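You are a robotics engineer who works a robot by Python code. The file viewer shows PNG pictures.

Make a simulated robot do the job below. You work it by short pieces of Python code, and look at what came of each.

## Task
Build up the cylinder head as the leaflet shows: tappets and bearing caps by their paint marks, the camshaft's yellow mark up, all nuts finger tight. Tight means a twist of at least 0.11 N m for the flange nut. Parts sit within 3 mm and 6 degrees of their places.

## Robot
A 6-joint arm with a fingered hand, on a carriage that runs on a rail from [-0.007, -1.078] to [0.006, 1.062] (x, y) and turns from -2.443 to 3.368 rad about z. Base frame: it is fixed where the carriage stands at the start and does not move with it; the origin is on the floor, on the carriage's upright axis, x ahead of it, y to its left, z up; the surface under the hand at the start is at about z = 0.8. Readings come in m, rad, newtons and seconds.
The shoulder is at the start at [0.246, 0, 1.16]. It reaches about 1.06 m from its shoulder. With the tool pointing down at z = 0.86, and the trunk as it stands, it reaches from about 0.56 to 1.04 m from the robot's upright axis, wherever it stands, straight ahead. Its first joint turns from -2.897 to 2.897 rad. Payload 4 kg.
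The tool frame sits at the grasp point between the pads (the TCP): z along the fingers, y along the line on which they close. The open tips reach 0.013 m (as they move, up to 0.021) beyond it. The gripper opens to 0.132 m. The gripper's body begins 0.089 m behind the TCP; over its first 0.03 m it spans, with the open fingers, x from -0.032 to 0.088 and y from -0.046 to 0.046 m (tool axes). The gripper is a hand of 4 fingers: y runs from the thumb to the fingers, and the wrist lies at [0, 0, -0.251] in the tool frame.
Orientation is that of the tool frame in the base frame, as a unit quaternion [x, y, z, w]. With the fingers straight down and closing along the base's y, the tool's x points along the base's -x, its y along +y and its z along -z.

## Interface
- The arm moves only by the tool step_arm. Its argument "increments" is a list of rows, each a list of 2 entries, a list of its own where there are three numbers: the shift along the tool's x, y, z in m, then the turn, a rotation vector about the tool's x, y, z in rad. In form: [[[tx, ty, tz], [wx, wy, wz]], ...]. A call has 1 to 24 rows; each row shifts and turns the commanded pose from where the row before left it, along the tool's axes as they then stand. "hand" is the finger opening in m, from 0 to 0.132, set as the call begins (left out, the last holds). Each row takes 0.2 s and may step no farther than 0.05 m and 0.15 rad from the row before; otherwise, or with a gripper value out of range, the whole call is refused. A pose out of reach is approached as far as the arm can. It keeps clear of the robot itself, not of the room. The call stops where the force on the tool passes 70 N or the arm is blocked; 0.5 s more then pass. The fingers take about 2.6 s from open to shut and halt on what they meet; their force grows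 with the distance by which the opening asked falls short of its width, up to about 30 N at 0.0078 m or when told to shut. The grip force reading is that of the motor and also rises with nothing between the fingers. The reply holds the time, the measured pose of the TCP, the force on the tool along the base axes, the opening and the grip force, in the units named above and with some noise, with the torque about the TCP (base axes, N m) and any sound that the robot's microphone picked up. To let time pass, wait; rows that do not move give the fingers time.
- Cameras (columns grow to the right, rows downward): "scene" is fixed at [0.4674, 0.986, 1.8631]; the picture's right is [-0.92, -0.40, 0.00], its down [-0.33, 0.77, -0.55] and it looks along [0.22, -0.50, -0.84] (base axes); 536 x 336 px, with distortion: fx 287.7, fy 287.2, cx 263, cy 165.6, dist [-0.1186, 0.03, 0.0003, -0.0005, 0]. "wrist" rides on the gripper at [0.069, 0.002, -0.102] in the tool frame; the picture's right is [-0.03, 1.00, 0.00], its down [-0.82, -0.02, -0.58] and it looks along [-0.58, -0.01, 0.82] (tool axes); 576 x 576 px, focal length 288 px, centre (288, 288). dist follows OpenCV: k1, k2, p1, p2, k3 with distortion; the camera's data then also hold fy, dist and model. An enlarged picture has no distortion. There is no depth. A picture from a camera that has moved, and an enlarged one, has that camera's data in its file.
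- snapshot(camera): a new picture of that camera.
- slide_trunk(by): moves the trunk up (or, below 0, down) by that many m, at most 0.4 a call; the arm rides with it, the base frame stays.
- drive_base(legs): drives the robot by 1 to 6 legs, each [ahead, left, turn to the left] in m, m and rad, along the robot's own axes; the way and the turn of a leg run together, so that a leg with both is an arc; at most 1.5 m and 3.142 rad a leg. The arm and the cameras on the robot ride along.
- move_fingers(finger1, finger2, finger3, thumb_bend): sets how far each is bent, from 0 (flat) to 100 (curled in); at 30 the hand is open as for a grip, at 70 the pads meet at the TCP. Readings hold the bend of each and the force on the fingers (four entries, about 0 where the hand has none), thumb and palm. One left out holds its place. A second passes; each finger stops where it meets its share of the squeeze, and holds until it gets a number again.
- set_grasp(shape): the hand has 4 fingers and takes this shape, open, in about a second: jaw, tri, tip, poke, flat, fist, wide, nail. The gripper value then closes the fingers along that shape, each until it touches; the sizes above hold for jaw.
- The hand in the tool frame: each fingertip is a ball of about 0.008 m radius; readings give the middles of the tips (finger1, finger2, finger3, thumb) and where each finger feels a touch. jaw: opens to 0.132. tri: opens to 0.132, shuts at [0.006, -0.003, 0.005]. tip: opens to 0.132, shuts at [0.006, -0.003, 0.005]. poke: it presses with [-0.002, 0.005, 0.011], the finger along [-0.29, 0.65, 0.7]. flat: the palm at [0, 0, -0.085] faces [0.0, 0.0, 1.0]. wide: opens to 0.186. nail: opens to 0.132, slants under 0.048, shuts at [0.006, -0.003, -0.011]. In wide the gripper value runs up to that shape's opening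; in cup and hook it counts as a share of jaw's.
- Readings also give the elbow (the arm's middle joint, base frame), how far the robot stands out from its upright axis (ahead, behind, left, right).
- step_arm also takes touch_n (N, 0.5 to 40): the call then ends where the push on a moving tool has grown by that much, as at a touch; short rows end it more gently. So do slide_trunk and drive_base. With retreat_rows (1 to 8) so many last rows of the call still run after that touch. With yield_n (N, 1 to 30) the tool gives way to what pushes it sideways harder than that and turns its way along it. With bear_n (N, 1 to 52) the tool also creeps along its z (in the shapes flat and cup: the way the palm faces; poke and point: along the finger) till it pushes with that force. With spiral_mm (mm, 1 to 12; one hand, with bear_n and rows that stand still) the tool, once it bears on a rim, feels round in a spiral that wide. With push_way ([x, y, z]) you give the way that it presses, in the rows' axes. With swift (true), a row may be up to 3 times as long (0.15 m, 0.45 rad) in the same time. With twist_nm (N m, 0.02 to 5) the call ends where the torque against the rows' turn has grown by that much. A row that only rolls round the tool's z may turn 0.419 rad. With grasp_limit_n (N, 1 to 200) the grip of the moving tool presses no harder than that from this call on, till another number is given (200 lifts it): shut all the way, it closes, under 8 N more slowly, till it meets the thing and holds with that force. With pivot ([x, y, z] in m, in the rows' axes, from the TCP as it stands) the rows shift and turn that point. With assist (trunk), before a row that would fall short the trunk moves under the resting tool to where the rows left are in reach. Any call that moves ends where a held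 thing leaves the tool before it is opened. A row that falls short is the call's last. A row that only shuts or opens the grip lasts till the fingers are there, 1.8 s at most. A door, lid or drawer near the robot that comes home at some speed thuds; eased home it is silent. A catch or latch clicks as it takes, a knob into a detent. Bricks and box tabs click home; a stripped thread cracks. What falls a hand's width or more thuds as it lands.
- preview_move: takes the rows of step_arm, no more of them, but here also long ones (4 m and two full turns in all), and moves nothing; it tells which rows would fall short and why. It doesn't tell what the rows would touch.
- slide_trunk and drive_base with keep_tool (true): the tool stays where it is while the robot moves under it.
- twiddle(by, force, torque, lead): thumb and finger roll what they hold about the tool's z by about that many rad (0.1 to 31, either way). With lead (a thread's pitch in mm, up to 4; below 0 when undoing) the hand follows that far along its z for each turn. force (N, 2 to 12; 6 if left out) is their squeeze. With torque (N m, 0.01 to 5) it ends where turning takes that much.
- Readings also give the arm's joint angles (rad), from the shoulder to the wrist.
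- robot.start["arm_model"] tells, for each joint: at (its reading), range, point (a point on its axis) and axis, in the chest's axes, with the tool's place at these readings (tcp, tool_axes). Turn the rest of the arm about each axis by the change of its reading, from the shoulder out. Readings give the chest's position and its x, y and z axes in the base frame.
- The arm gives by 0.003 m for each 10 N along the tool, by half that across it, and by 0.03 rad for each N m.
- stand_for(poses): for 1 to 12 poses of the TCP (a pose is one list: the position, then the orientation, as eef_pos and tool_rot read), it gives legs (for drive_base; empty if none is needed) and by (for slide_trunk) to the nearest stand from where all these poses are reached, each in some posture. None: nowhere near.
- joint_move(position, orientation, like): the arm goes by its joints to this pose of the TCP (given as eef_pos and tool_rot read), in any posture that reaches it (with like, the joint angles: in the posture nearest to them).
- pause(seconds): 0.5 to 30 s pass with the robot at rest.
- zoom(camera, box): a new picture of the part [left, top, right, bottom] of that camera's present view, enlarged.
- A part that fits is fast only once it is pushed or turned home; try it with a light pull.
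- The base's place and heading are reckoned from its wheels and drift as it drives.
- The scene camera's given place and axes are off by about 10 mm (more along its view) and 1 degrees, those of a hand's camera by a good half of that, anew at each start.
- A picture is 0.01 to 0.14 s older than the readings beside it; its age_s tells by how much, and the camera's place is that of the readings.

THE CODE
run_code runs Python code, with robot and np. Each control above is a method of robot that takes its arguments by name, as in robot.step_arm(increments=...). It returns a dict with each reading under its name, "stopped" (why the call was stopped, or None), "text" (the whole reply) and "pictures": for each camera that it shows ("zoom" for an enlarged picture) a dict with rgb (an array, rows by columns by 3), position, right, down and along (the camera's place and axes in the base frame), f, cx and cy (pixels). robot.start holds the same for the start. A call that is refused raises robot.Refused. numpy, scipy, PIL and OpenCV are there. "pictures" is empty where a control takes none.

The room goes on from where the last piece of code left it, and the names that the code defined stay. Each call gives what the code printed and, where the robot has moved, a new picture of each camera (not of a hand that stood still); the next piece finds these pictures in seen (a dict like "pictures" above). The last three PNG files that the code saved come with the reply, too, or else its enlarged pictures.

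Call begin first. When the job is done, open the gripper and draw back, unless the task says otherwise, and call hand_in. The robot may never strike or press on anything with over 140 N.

Request:
begin()

```text
The code runs in /workdir/runs/start0.
time: 0.0
eef_pos: [0.5936, -0.1936, 1.1235]
tool_rot: [0.0, 1.0, 0.001, 0.0]
wrist_force: [-0.3, 0.5, -0.4]
torque: [0.01, 0.01, 0.01]
width: 0.132
grasp_force: 0.0
shape: jaw
bend: [30.0, 30.0, 30.0, 30.0]
finger forces: [0.1, 0.0, 0.0, 0.1, 0.0, 0.0]
fingertips: [[0.0178, 0.0745, 0.0041], [-0.0183, 0.0739, 0.0055], [-0.0184, -0.0741, 0.0049], [0.018, -0.0741, 0.0047]]
joint angles: [0.508, 0.089, 0.0, 2.152, 0.0, 0.901, -2.079]
elbow: [0.3146, -0.0385, 1.5782]
trunk travel left (down, up): [-0.475, 0.153]
robot x, y, heading: [-0.0002, -0.0014, -0.005]
stands out: [0.655, 0.3, 1.293, 1.309]
chest position: [0.2459, -0.0005, 1.1591]
chest axes: [[1.0, 0.0, 0.0], [0.0, 1.0, 0.0], [0.0, 0.0, 1.0]]
at 0 s; pictures: scene, wrist
```

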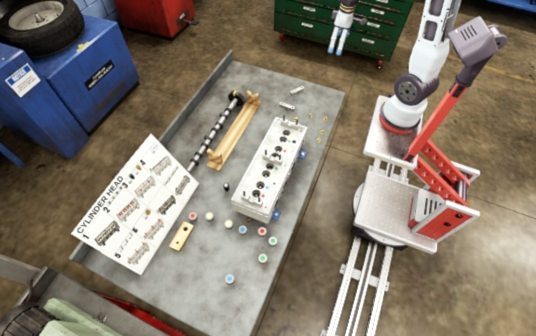

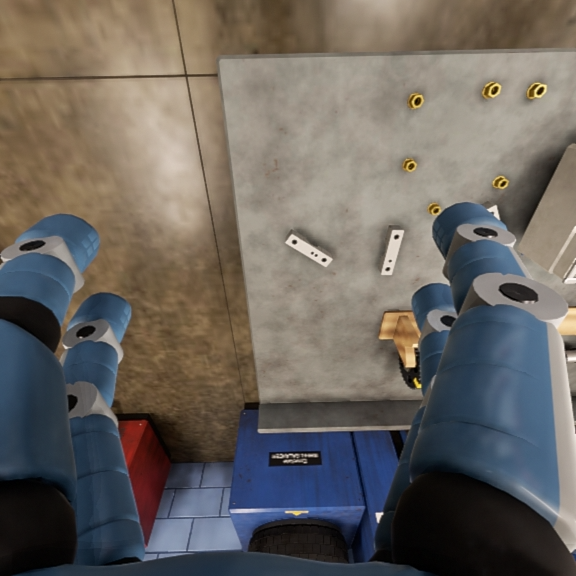

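```python
from PIL import Image
import cv2, json
print(robot.start.keys())
for k,v in robot.start.items():
    if k not in('pictures','text'): print(k,v)
for c,p in robot.start['pictures'].items():
    print(c,{k:v for k,v in p.items() if k!='rgb'})
r=robot.zoom(camera='scene',box=[60,125,210,285])
print(r['text'])
print({k:v for k,v in r['pictures']['zoom'].items() if k!='rgb'}, r['pictures']['zoom']['rgb'].shape)
r=robot.zoom(camera='scene',box=[160,70,340,300])
```

```text
dict_keys(['stopped', 'text', 'time', 'eef_pos', 'tool_rot', 'wrist_force', 'torque', 'width', 'grasp_force', 'shape', 'bend', 'finger forces', 'fingertips', 'joint angles', 'elbow', 'trunk travel left (down, up)', 'robot x, y, heading', 'stands out', 'chest position', 'chest axes', 'pictures', 'arm_model'])
stopped None
time 0.0
eef_pos [0.5936, -0.1936, 1.1235]
tool_rot [0.0, 1.0, 0.001, 0.0]
wrist_force [-0.3, 0.5, -0.4]
torque [0.01, 0.01, 0.01]
width 0.132
grasp_force 0.0
shape jaw
bend [30.0, 30.0, 30.0, 30.0]
finger forces [0.1, 0.0, 0.0, 0.1, 0.0, 0.0]
fingertips [[0.0178, 0.0745, 0.0041], [-0.0183, 0.0739, 0.0055], [-0.0184, -0.0741, 0.0049], [0.018, -0.0741, 0.0047]]
joint angles [0.508, 0.089, 0.0, 2.152, 0.0, 0.901, -2.079]
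elbow [0.3146, -0.0385, 1.5782]
trunk travel left (down, up) [-0.475, 0.153]
robot x, y, heading [-0.0002, -0.0014, -0.005]
stands out [0.655, 0.3, 1.293, 1.309]
chest position [0.2459, -0.0005, 1.1591]
chest axes [[1.0, 0.0, 0.0], [0.0, 1.0, 0.0], [0.0, 0.0, 1.0]]
arm_model {'at': [0.50754, 0.08971, 0.0, 2.15217, 0.0, 0.89972, -2.07834], 'range': [[-2.86234, 2.86234], [-1.46608, 2.05949], [0.0, 0.0], [0.03491, 2.56563], [-2.86234, 2.86234], [-2.00713, 2.00713], [-3.00197, 3.00197]], 'point': [[0.0, 0.0, -0.1625], [0.0, 0.0, 0.0], [0.01, -0.0055, 0.1267], [0.068, -0.0378, 0.4187], [0.1722, -0.0957, 0.3753], [0.3472, -0.1931, 0.2163], [0.3472, -0.1931, 0.1463]], 'axis': [[0.0, 0.0, -1.0], [0.486, 0.874, 0.0], [0.0, 0.0, 0.0], [0.486, 0.874, 0.0], [0.6845, -0.3806, -0.6218], [0.486, 0.874, -0.0001], [-0.0001, 0.0, -1.0]], 'slides': [False, False, False, False, False, False, False], 'tcp': [0.3472, -0.1931, -0.0351], 'tool_axes': [[-1.0, 0.0, 0.0001], [0.0, 1.0, 0.0], [-0.0001, 0.0, -1.0]]}
scene {'position': array([0.4674, 0.986 , 1.8631]), 'right': array([-0.9186, -0.3952,  0.    ]), 'down': array([-0.3303,  0.7677, -0.5491]), 'along': array([ 0.217 , -0.5044, -0.8357]), 'f': 287.7, 'cx': 263.0, 'cy': 165.6, 'fy': 287.2, 'dist': array([-0.1186,  0.03  ,  0.0003, -0.0005,  0.    ]), 'model': 'radial', 'age_s': 0.018}
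wrist {'position': array([ 0.5242, -0.1916,  1.2262]), 'right': array([2.510e-02, 9.997e-01, 7.000e-04]), 'down': array([ 0.8153, -0.0208,  0.5786]), 'along': array([ 0.5784, -0.0139, -0.8156]), 'f': 287.7, 'cx': 288.0, 'cy': 288.0, 'age_s': 0.04}
1.93 times; it has an f, cx and cy of its own
{'position': array([0.4674, 0.986 , 1.8631]), 'right': array([-0.9186, -0.3952,  0.    ]), 'down': array([-0.3303,  0.7677, -0.5491]), 'along': array([ 0.217 , -0.5044, -0.8357]), 'f': 554.0, 'cx': 530.1, 'cy': 83.2, 'age_s': 0.018} (332, 536, 3)
at 0 s; pictures: 002_zoom.png, 003_zoom.png
```

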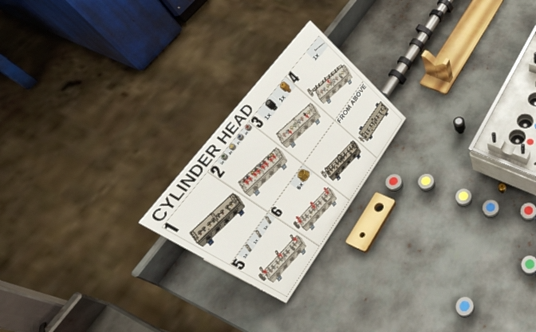

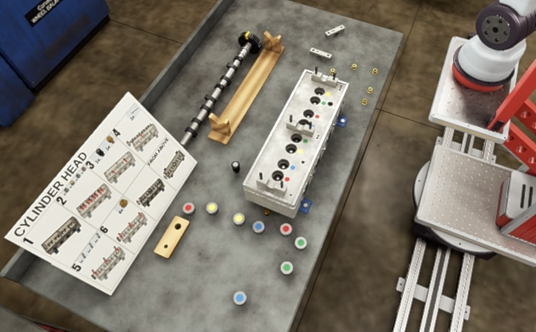

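```python
def Z(cam,box,name,rot=0,scale=2):
    r=robot.zoom(camera=cam,box=box); p=r['pictures']['zoom']
    im=Image.fromarray(p['rgb']); im=im.resize((int(im.width*scale),int(im.height*scale)),Image.LANCZOS)
    if rot: im=im.rotate(rot,expand=True,resample=Image.BICUBIC)
    im.save(name); return p
Z('scene',[110,135,200,191],'a.png',rot=-50)
Z('scene',[90,170,180,226],'b.png',rot=-50)
Z('scene',[75,210,165,266],'c.png',rot=-50)
```

```text
at 0 s; pictures: a.png, b.png, c.png
```

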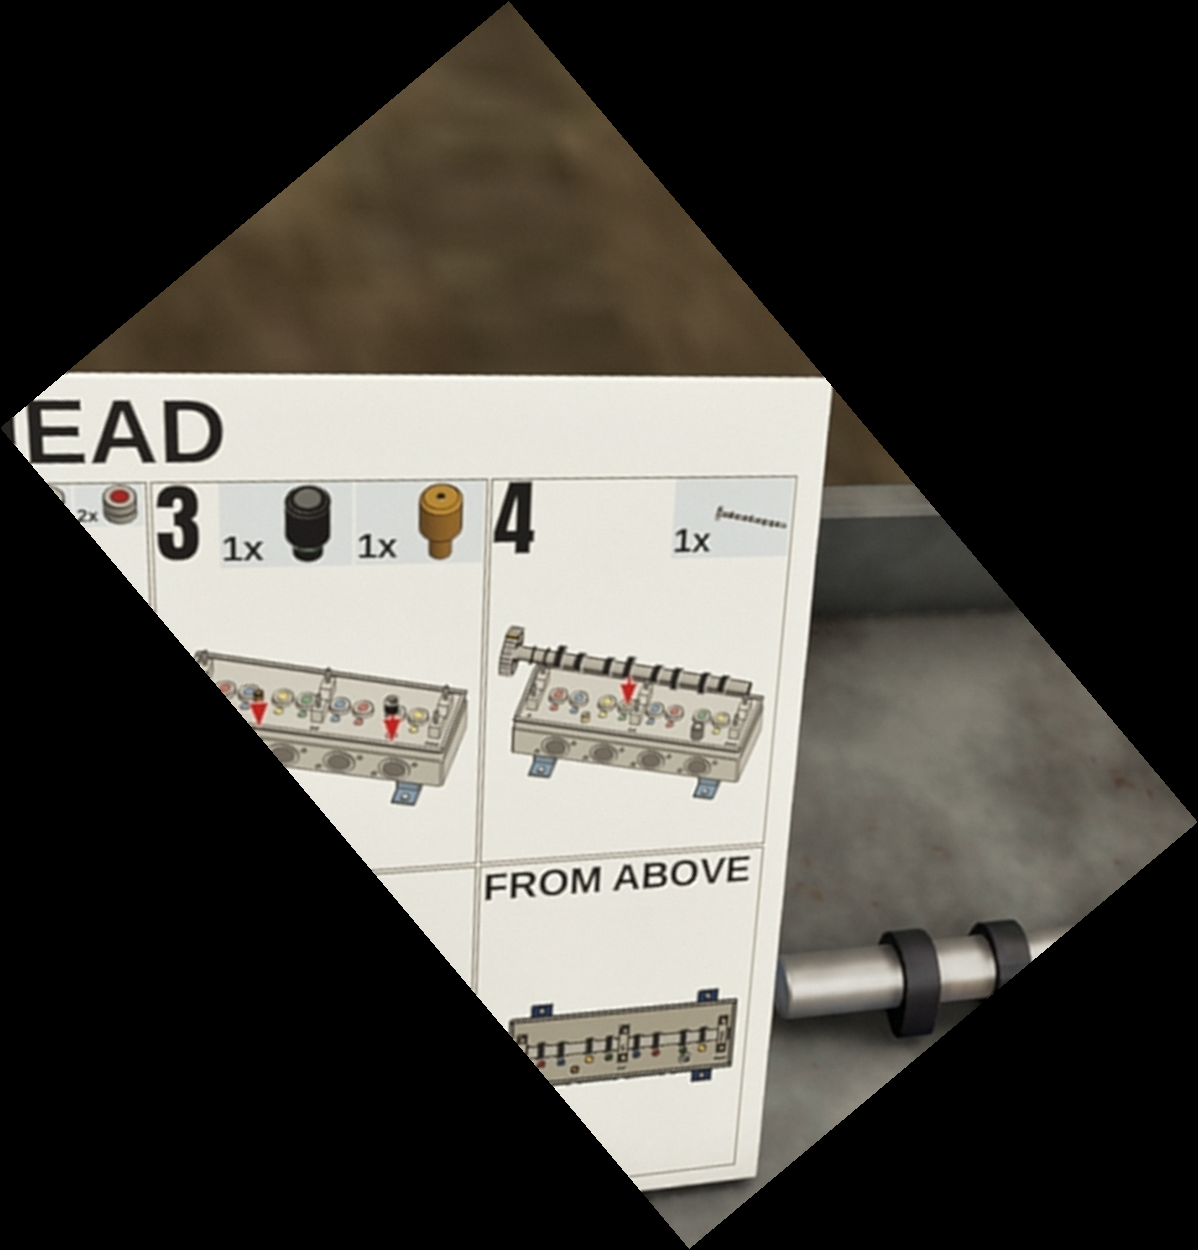

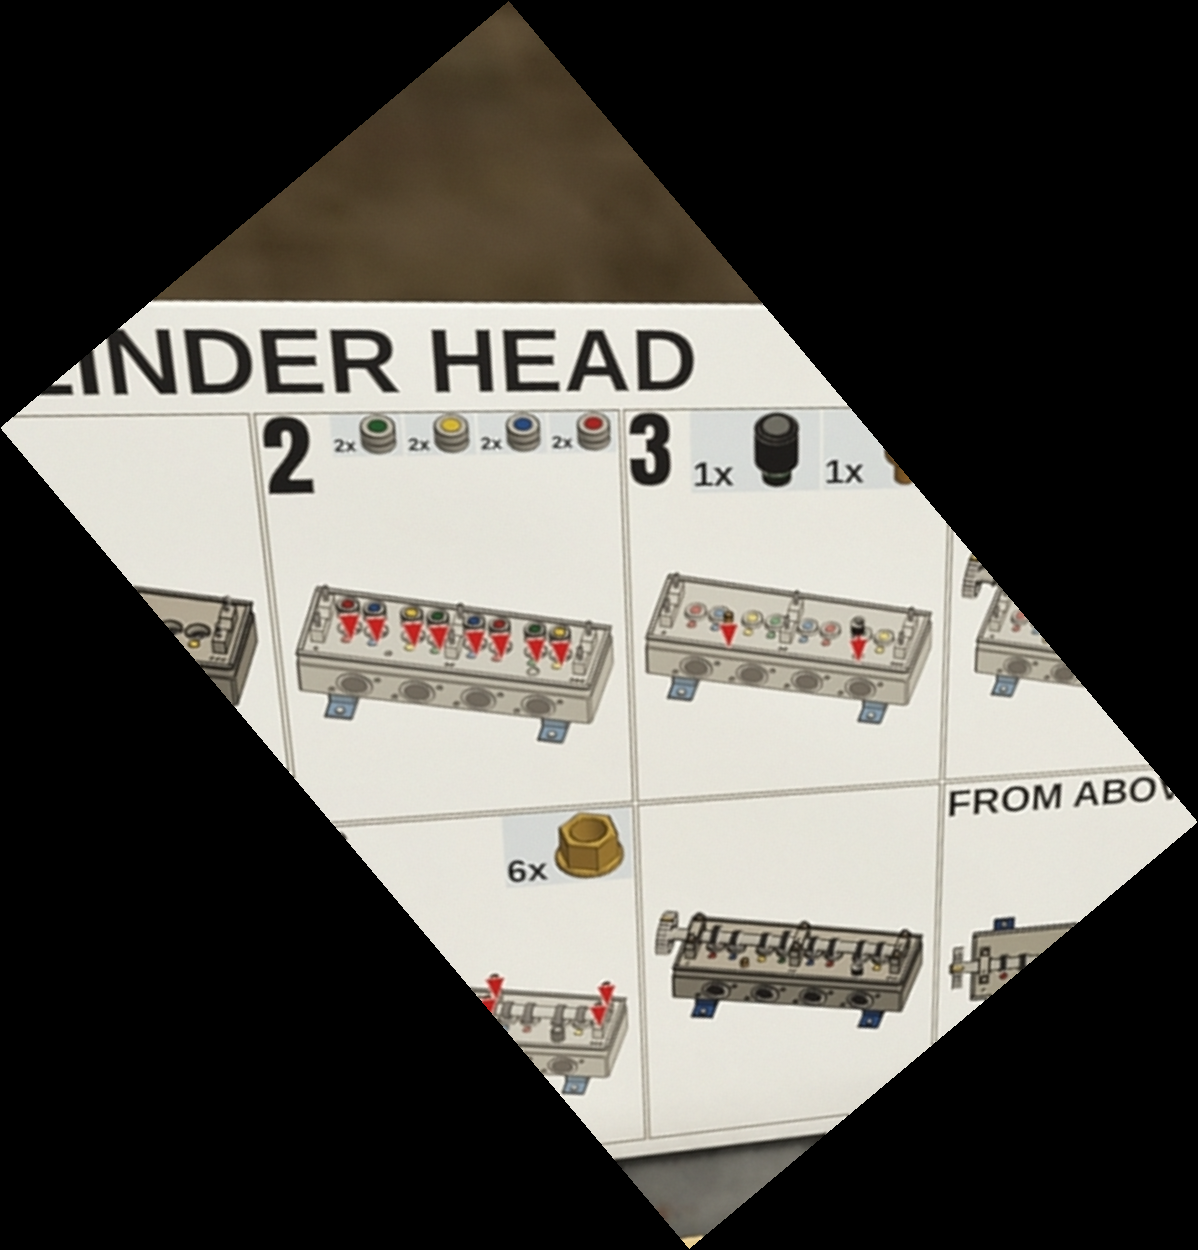

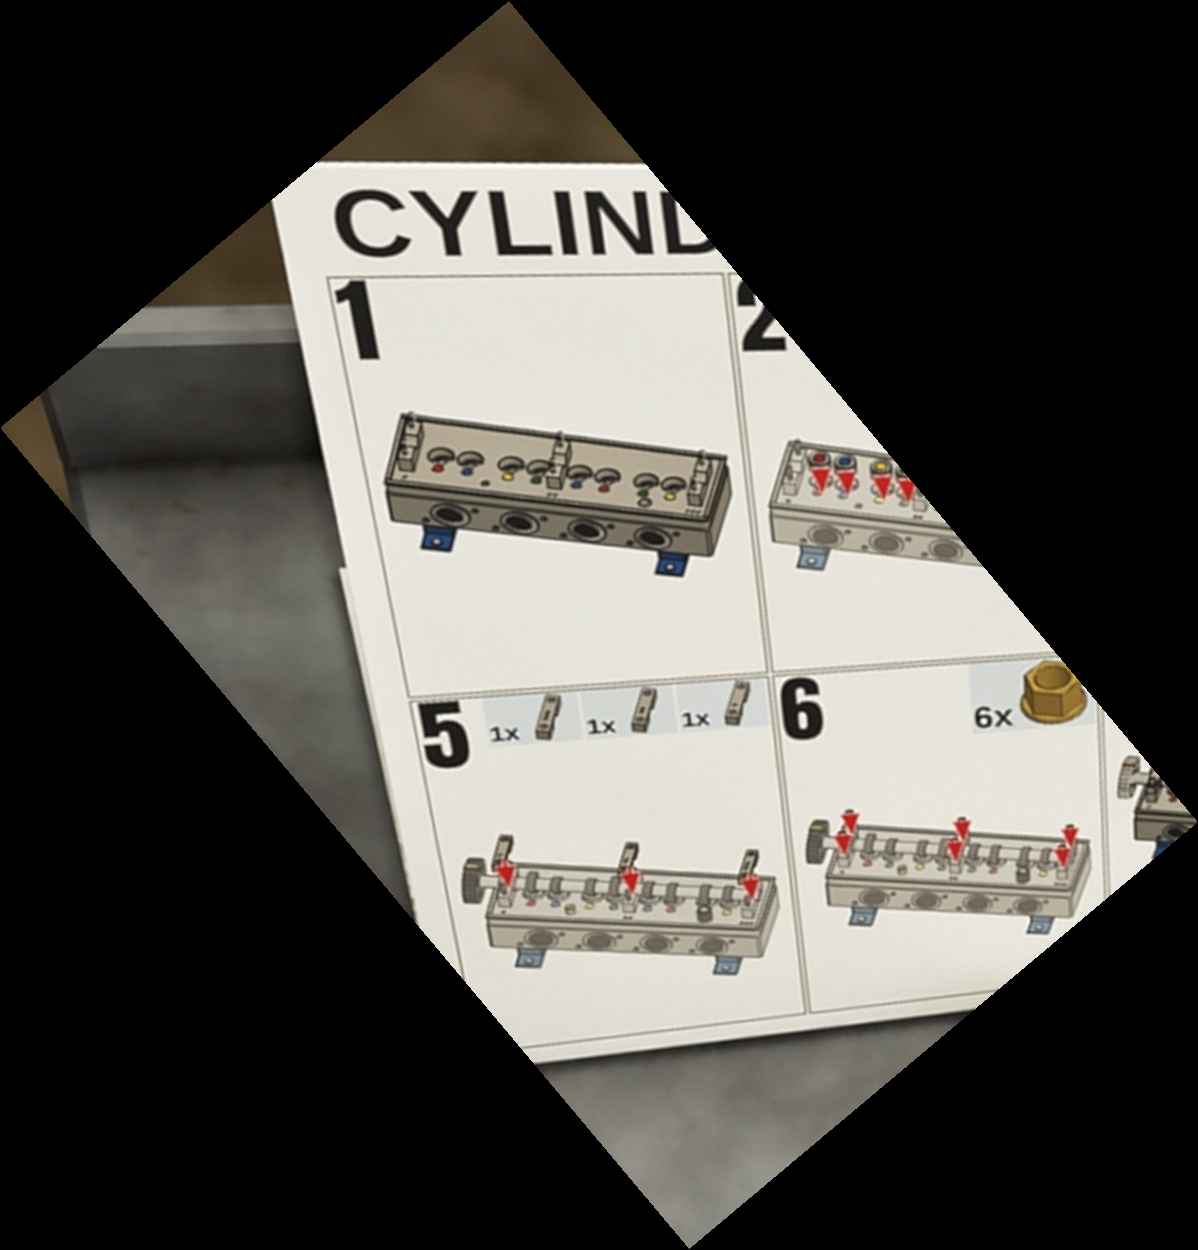

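```python
Z('scene',[235,105,325,161],'a.png')
Z('scene',[220,160,310,226],'b.png')
Z('scene',[170,80,290,180],'c.png')
```

```text
at 0 s; pictures: a.png, b.png, c.png
```

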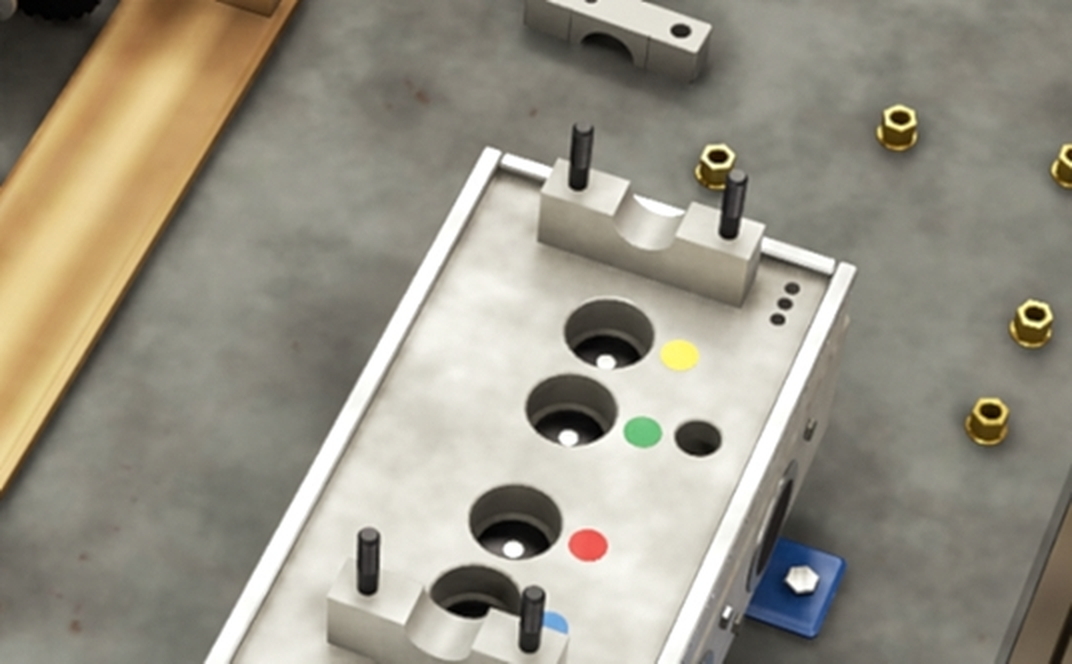

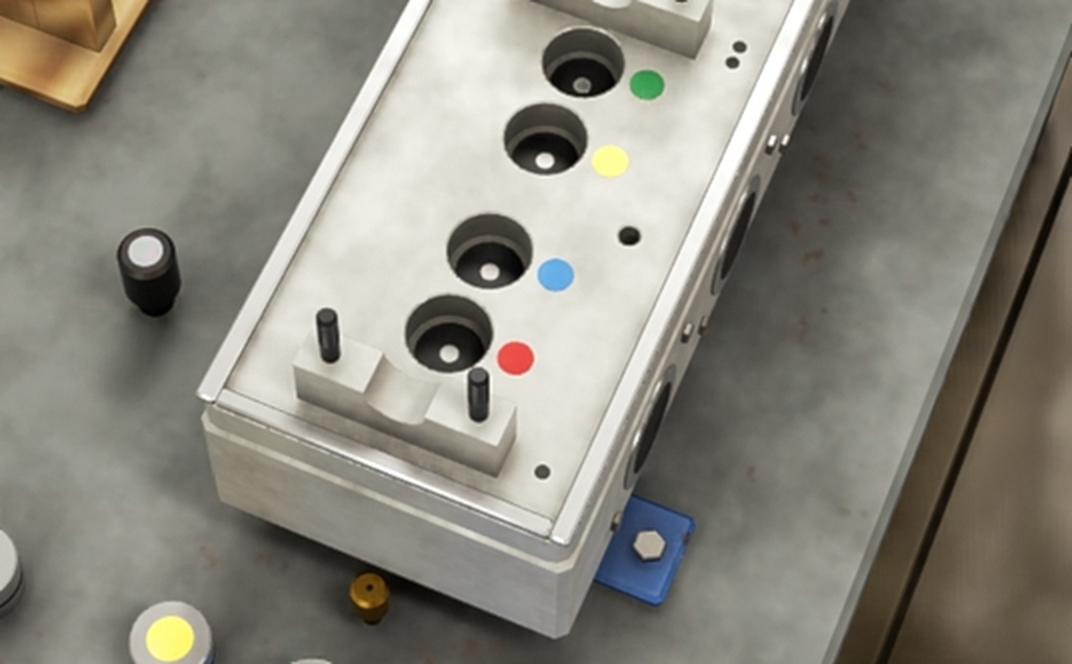

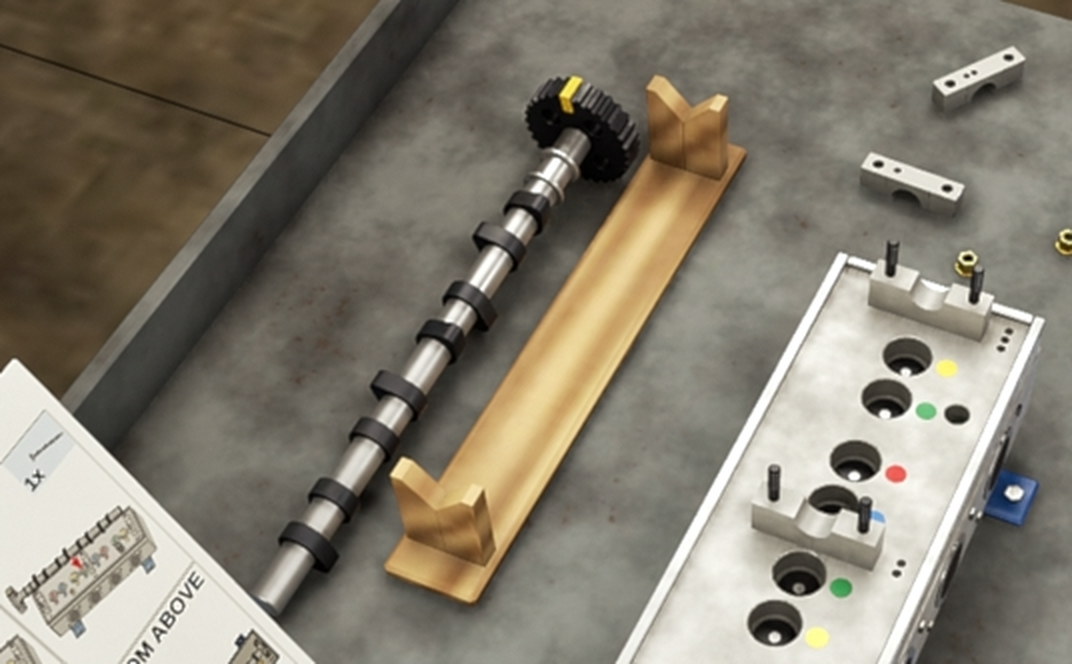

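```python
Z('scene',[165,195,290,290],'a.png')
Z('wrist',[270,60,560,300],'b.png')
Z('scene',[265,80,345,160],'c.png')
```

```text
at 0 s; pictures: a.png, b.png, c.png
```

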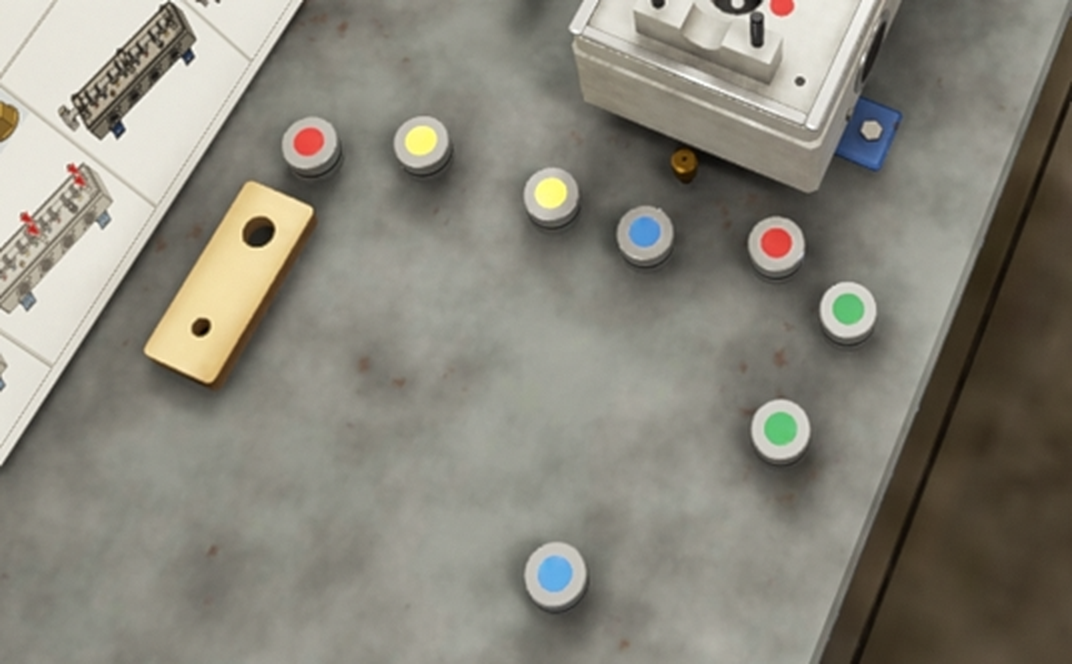

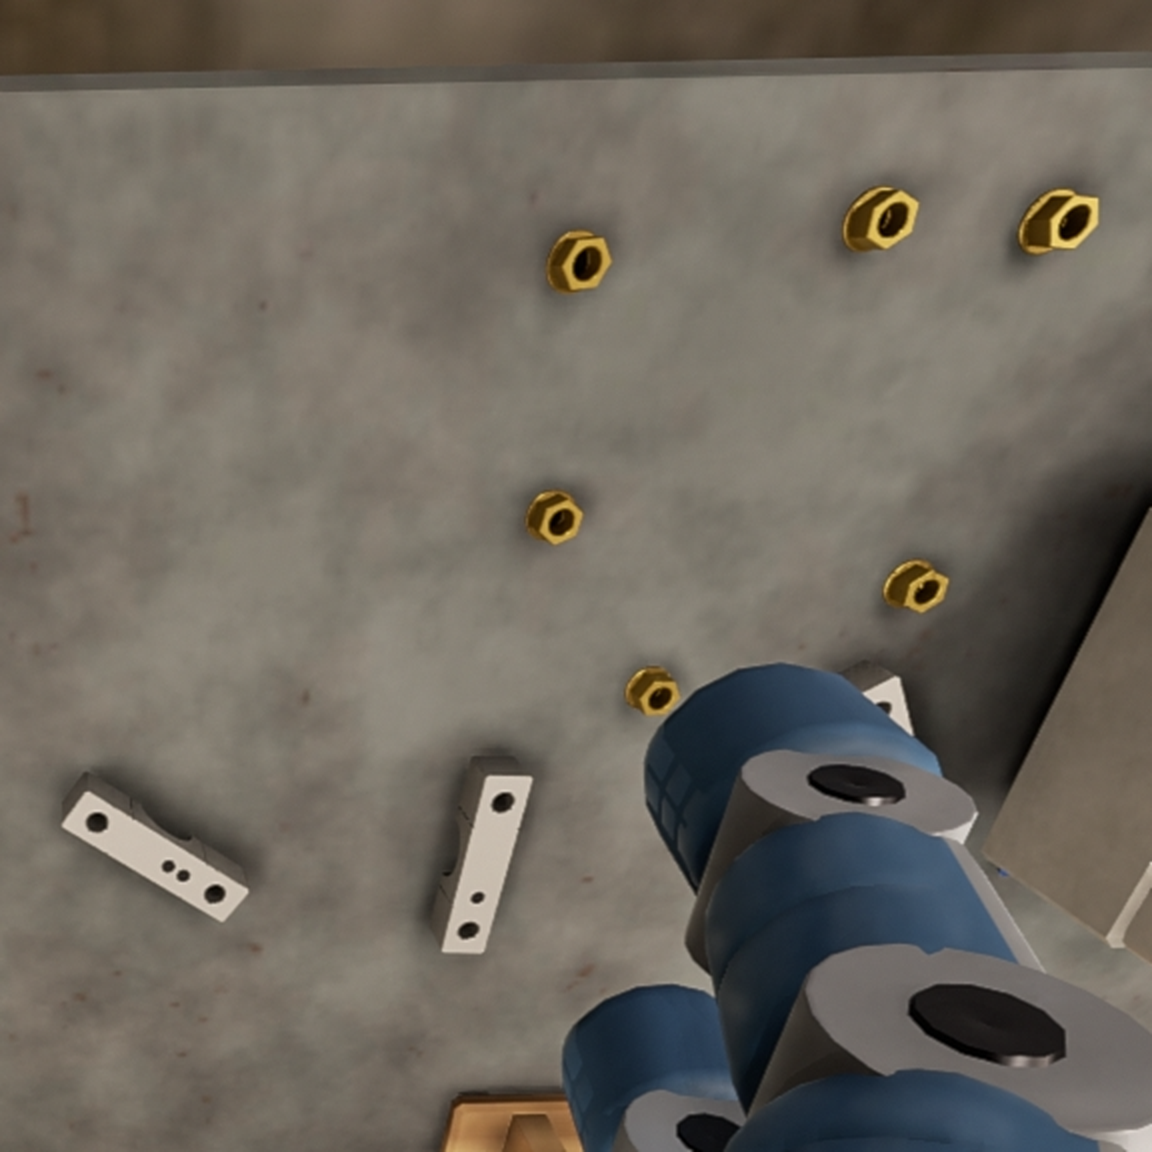

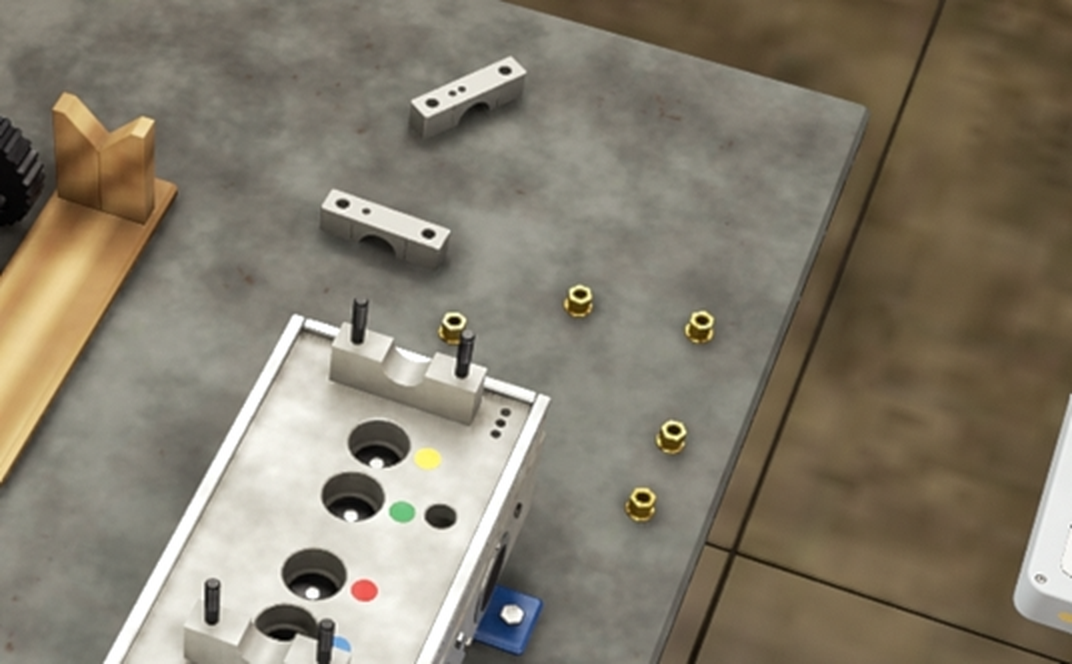

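```python
from scipy.spatial.transform import Rotation as Rot
from scipy.optimize import least_squares
import pickle
np.set_printoptions(precision=4,suppress=True,linewidth=150)
def ray(p,u,v):
    if 'dist' in p:
        K=np.array([[p['f'],0,p['cx']],[0,p.get('fy',p['f']),p['cy']],[0,0,1.]])
        x,y=cv2.undistortPoints(np.array([[[u,v]]],float),K,np.array(p['dist']))[0,0]
    else: x=(u-p['cx'])/p['f']; y=(v-p['cy'])/p['f']
    d=p['right']*x+p['down']*y+p['along']
    return p['position'],d/np.linalg.norm(d)
def onz(p,u,v,z):
    o,d=ray(p,u,v); return o+d*(z-o[2])/d[2]
S=robot.start['pictures']['scene'];W=robot.start['pictures']['wrist']
for n,(u,v,z) in dict(red1=(193,215,.82),yel1=(210,215,.82),yel2=(228,223,.82),blu1=(242,229,.82),red2=(262,230,.82),gr1=(273,240,.82),gr2=(263,258,.82),blu2=(230,278,.82),black=(227,186,.83),brass=(247,218,.82),
   headA=(232,200,.88),headB=(268,215,.88),headC=(307,127,.88),headD=(276,117,.88),gear=(237,97,.83),camend=(191,168,.81),nut=(325,117,.8),corner=(347,92,.8),cap2=(296,90,.81),leaf=(150,134,.95),leafb=(198,183,.8)).items():
    print(n,onz(S,u,v,z))
print(onz(W,416,101,.8),onz(W,220,58,.8),onz(W,309,250,.81))
```

```text
red1 [0.8991 0.6792 0.82  ]
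yel1 [0.8374 0.652  0.82  ]
yel2 [0.7574 0.6534 0.82  ]
blu1 [0.6973 0.6539 0.82  ]
red2 [0.6258 0.6274 0.82  ]
gr1 [0.5724 0.6474 0.82  ]
gr2 [0.5799 0.7244 0.82  ]
blu2 [0.6578 0.8358 0.82  ]
black [0.8319 0.5134 0.83  ]
brass [0.6989 0.6053 0.82  ]
headA [0.769  0.5831 0.88  ]
headB [0.6195 0.5858 0.88  ]
headC [0.6228 0.1225 0.88  ]
headD [0.7739 0.1217 0.88  ]
gear [1.0257 0.0267 0.83  ]
camend [1.026  0.4868 0.81  ]
nut [ 0.5728 -0.0479  0.8   ]
corner [ 0.5134 -0.2768  0.8   ]
cap2 [ 0.7703 -0.1659  0.81  ]
leaf [1.201 0.476 0.95 ]
leafb [0.9636 0.5362 0.8   ]
[ 0.5455 -0.0326  0.8   ] [ 0.4978 -0.2695  0.8   ] [ 0.7447 -0.1628  0.81  ]
at 0 s; pictures: none, as the robot has not moved
```

```python
last=robot.start
def upd(r):
    global last
    last=r; return r
def pose(r=None):
    r=r or last
    return np.array(r['eef_pos'],float),Rot.from_quat(r['tool_rot'])
R0=Rot.from_quat([0,1,0,0])
def RY(yaw_deg): return Rot.from_euler('z',yaw_deg,degrees=True)*R0
def yaw_of(R): 
    x=R.apply([-1,0,0]); return np.degrees(np.arctan2(x[1],x[0]))
def rows_to(p0,Ra,p1,Rb,step=0.04,ang=0.14,n=None):
    rv=(Ra.inv()*Rb).as_rotvec(); d=np.array(p1)-p0
    if n is None: n=int(max(1,np.ceil(np.linalg.norm(d)/step),np.ceil(np.linalg.norm(rv)/ang)))
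    rows=[];R=Ra
    for i in range(n):
        rows.append([R.inv().apply(d/n).tolist(),(rv/n).tolist()]); R=R*Rot.from_rotvec(rv/n)
    return rows
def brief(r=None):
    r=r or last
    p,R=pose(r)
    print('p',p,'yaw %.1f'%yaw_of(R),'z',R.apply([0,0,1]).round(3),'F',r['wrist_force'],'T',r['torque'],'w',r['width'],'g',r['grasp_force'],'stop',r['stopped'])
r=upd(robot.drive_base(legs=[[0,0.24,0]]))
print(r['text']); print(r.keys())
```

```text
time: 1.9
eef_pos: [0.5948, 0.0466, 1.1248]
tool_rot: [0.0, 1.0, 0.001, 0.0]
wrist_force: [0.0, -0.8, -0.6]
torque: [-0.02, -0.01, -0.01]
width: 0.132
grasp_force: 0.1
shape: jaw
bend: [30.0, 30.0, 30.0, 30.0]
finger forces: [0.0, 0.0, 0.0, 0.0, 0.1, 0.0]
fingertips: [[0.0178, 0.0745, 0.0041], [-0.0183, 0.0739, 0.0055], [-0.0184, -0.0741, 0.0049], [0.018, -0.0741, 0.0047]]
joint angles: [0.508, 0.089, 0.0, 2.152, 0.0, 0.899, -2.079]
elbow: [0.3153, 0.2026, 1.5776]
trunk travel left (down, up): [-0.475, 0.153]
robot x, y, heading: [0.0023, 0.2416, -0.002]
stands out: [0.655, 0.3, 1.053, 1.548]
chest position: [0.2484, 0.2408, 1.159]
chest axes: [[1.0, 0.0001, 0.0], [-0.0001, 1.0, 0.0], [0.0, 0.0, 1.0]]
dict_keys(['stopped', 'text', 'time', 'eef_pos', 'tool_rot', 'wrist_force', 'torque', 'width', 'grasp_force', 'shape', 'bend', 'finger forces', 'fingertips', 'joint angles', 'elbow', 'trunk travel left (down, up)', 'robot x, y, heading', 'stands out', 'chest position', 'chest axes', 'pictures'])
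at 2 s; pictures: scene, wrist
```

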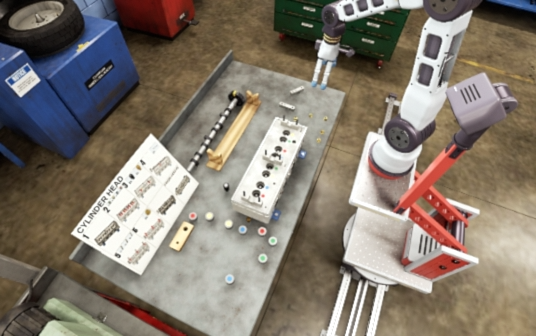

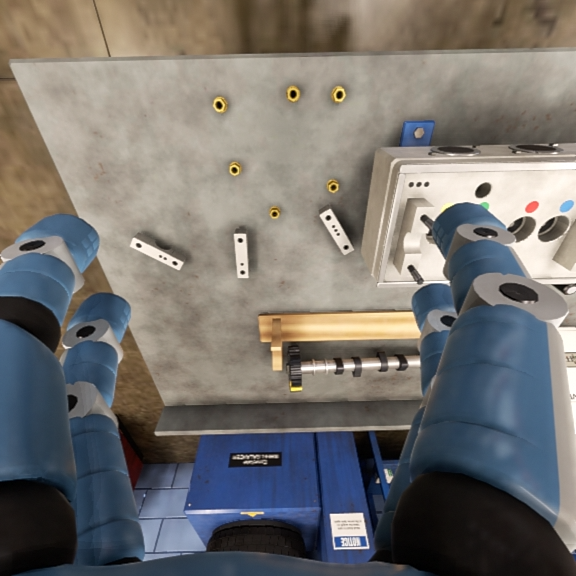

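```python
for i in range(4):
    r=robot.snapshot(camera='wrist'); p=r['pictures']['wrist']
    print(list(r.keys()) if i==0 else '', p['position'],p['right'],p['down'],p['along'])
print(r['text'])
P=[]
for i in range(8):
    r=upd(robot.pause(seconds=0.5)); print(r['eef_pos'],r['tool_rot'],r['joint angles'],r['wrist_force'],r['torque'],r['chest position'])
print(r['text'])
```

```text
['stopped', 'text', 'taken', 'pictures'] [0.5273 0.0479 1.2266] [ 0.0254  0.9997 -0.    ] [ 0.8152 -0.0207  0.5788] [ 0.5786 -0.0147 -0.8155]
 [0.5273 0.0479 1.2266] [ 0.0254  0.9997 -0.    ] [ 0.8152 -0.0207  0.5788] [ 0.5786 -0.0147 -0.8155]
 [0.5273 0.0479 1.2266] [ 0.0254  0.9997 -0.    ] [ 0.8152 -0.0207  0.5788] [ 0.5786 -0.0147 -0.8155]
 [0.5273 0.0479 1.2266] [ 0.0254  0.9997 -0.    ] [ 0.8152 -0.0207  0.5788] [ 0.5786 -0.0147 -0.8155]
taken
[0.5949, 0.0468, 1.1238] [0.0, 1.0, 0.001, 0.0] [0.508, 0.089, 0.0, 2.152, 0.0, 0.901, -2.079] [0.8, -0.2, 0.4] [-0.04, -0.03, 0.0] [0.2467, 0.2405, 1.1597]
[0.5949, 0.0469, 1.1238] [0.0, 1.0, 0.001, 0.0] [0.508, 0.089, 0.0, 2.152, 0.0, 0.901, -2.079] [-0.2, 0.2, -0.4] [0.0, 0.0, 0.01] [0.2467, 0.2406, 1.1597]
[0.5949, 0.0469, 1.1238] [0.0, 1.0, 0.001, 0.0] [0.508, 0.089, 0.0, 2.152, 0.0, 0.901, -2.079] [-0.7, 0.2, -1.1] [-0.02, 0.0, 0.01] [0.2467, 0.2406, 1.1597]
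[0.5949, 0.0468, 1.1238] [0.0, 1.0, 0.001, 0.0] [0.508, 0.089, 0.0, 2.152, 0.0, 0.901, -2.079] [-0.7, -0.7, -0.3] [0.0, -0.01, 0.02] [0.2467, 0.2406, 1.1597]
[0.5949, 0.0469, 1.1238] [0.0, 1.0, 0.001, 0.0] [0.508, 0.089, 0.0, 2.152, 0.0, 0.901, -2.079] [0.7, -0.7, 0.0] [0.0, 0.0, 0.03] [0.2467, 0.2406, 1.1597]
[0.5949, 0.0468, 1.1238] [0.0, 1.0, 0.001, 0.0] [0.508, 0.089, 0.0, 2.152, 0.0, 0.901, -2.079] [0.1, -0.6, 0.8] [-0.01, 0.02, 0.0] [0.2467, 0.2406, 1.1597]
[0.5949, 0.0469, 1.1238] [0.0, 1.0, 0.001, 0.0] [0.508, 0.089, 0.0, 2.152, 0.0, 0.901, -2.079] [-0.3, 0.0, -0.6] [0.0, 0.02, 0.03] [0.2467, 0.2406, 1.1597]
[0.5949, 0.0469, 1.1238] [0.0, 1.0, 0.001, 0.0] [0.508, 0.089, 0.0, 2.152, 0.0, 0.901, -2.079] [0.1, 0.5, -0.1] [0.02, -0.03, 0.01] [0.2467, 0.2406, 1.1597]
time: 6.0
eef_pos: [0.5949, 0.0469, 1.1238]
tool_rot: [0.0, 1.0, 0.001, 0.0]
wrist_force: [0.1, 0.5, -0.1]
mean force: [0.43, -0.29, 0.24]
torque: [0.02, -0.03, 0.01]
width: 0.132
grasp_force: 0.1
shape: jaw
bend: [30.0, 30.0, 30.0, 30.0]
finger forces: [0.1, 0.1, 0.0, 0.0, 0.0, 0.1]
fingertips: [[0.0178, 0.0745, 0.0041], [-0.0183, 0.0739, 0.0055], [-0.0184, -0.0741, 0.0049], [0.018, -0.0741, 0.0047]]
joint angles: [0.508, 0.089, 0.0, 2.152, 0.0, 0.901, -2.079]
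elbow: [0.3153, 0.2003, 1.579]
trunk travel left (down, up): [-0.475, 0.153]
robot x, y, heading: [0.0006, 0.2423, -0.002]
stands out: [0.655, 0.3, 1.052, 1.549]
chest position: [0.2467, 0.2406, 1.1597]
chest axes: [[1.0, 0.0001, 0.0], [-0.0001, 1.0, 0.0], [0.0, 0.0, 1.0]]
at 6 s; pictures: scene, wrist
```

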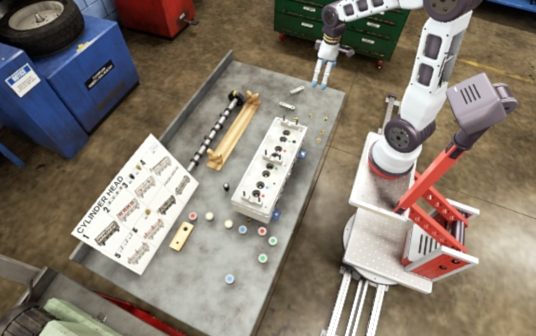

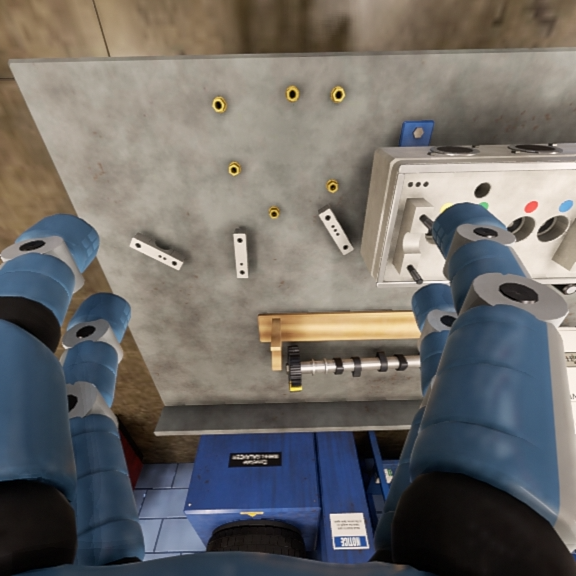

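```python
def step(rows,**kw):
    r=None
    for i in range(0,len(rows),24):
        r=upd(robot.step_arm(increments=rows[i:i+24],**kw))
        if r['stopped']: break
    return r
def goto(p,R=None,step_m=0.04,ang=0.14,fix=2,tol=0.0003,**kw):
    p=np.array(p,float)
    p0,Ra=pose(); R=Ra if R is None else R
    r=step(rows_to(p0,Ra,p,R,step_m,ang),**kw)
    for k in range(fix):
        if r['stopped']: break
        p0,Ra=pose()
        if np.linalg.norm(p0-p)<tol and (Ra.inv()*R).magnitude()<0.004: break
        if np.linalg.norm(p0-p)>0.01: print('far off',p0,p); break
        r=step(rows_to(p0,Ra,p,R),**kw)
    return r
views={}
def look(name,save=None):
    r=robot.snapshot(camera='wrist'); p=r['pictures']['wrist']; p['tcp']=pose(); views[name]=p
    if save: Image.fromarray(p['rgb']).resize((1152,1152),Image.LANCZOS).save(save)
    return p
goto([0.66,0.22,1.08],RY(0),fix=0); brief()
goto([0.66,0.22,1.03],RY(0),fix=0); brief()
look('v1','a.png')
goto([0.66,0.36,1.03],RY(0),fix=0); brief()
look('v2','b.png')
goto([0.66,0.50,1.03],RY(0),fix=0); brief()
look('v3','c.png')
print(last.keys())
```

```text
p [0.6595 0.2192 1.0811] yaw 0.0 z [ 0.     0.002 -1.   ] F [-0.4, -0.1, -0.8] T [0.02, 0.02, -0.02] w 0.132 g 0.0 stop None
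p [0.6604 0.2199 1.0274] yaw 0.0 z [-0.002  0.002 -1.   ] F [0.3, -0.2, 0.4] T [-0.01, 0.0, 0.02] w 0.132 g 0.0 stop None
p [0.6582 0.3602 1.031 ] yaw -0.1 z [-0.    -0.008 -1.   ] F [-0.3, -0.7, -0.7] T [-0.01, -0.02, -0.01] w 0.132 g 0.1 stop None
p [0.6612 0.4997 1.0293] yaw -0.1 z [-0.    -0.008 -1.   ] F [-0.9, -0.1, 0.0] T [-0.03, 0.0, 0.0] w 0.132 g 0.0 stop None
dict_keys(['stopped', 'text', 'time', 'eef_pos', 'tool_rot', 'wrist_force', 'torque', 'width', 'grasp_force', 'shape', 'bend', 'finger forces', 'fingertips', 'joint angles', 'elbow', "joints allow a turn about the tool's z of", 'trunk travel left (down, up)', 'robot x, y, heading', 'stands out', 'chest position', 'chest axes', 'pictures'])
at 11 s; pictures: scene, wrist, a.png, b.png, c.png
```

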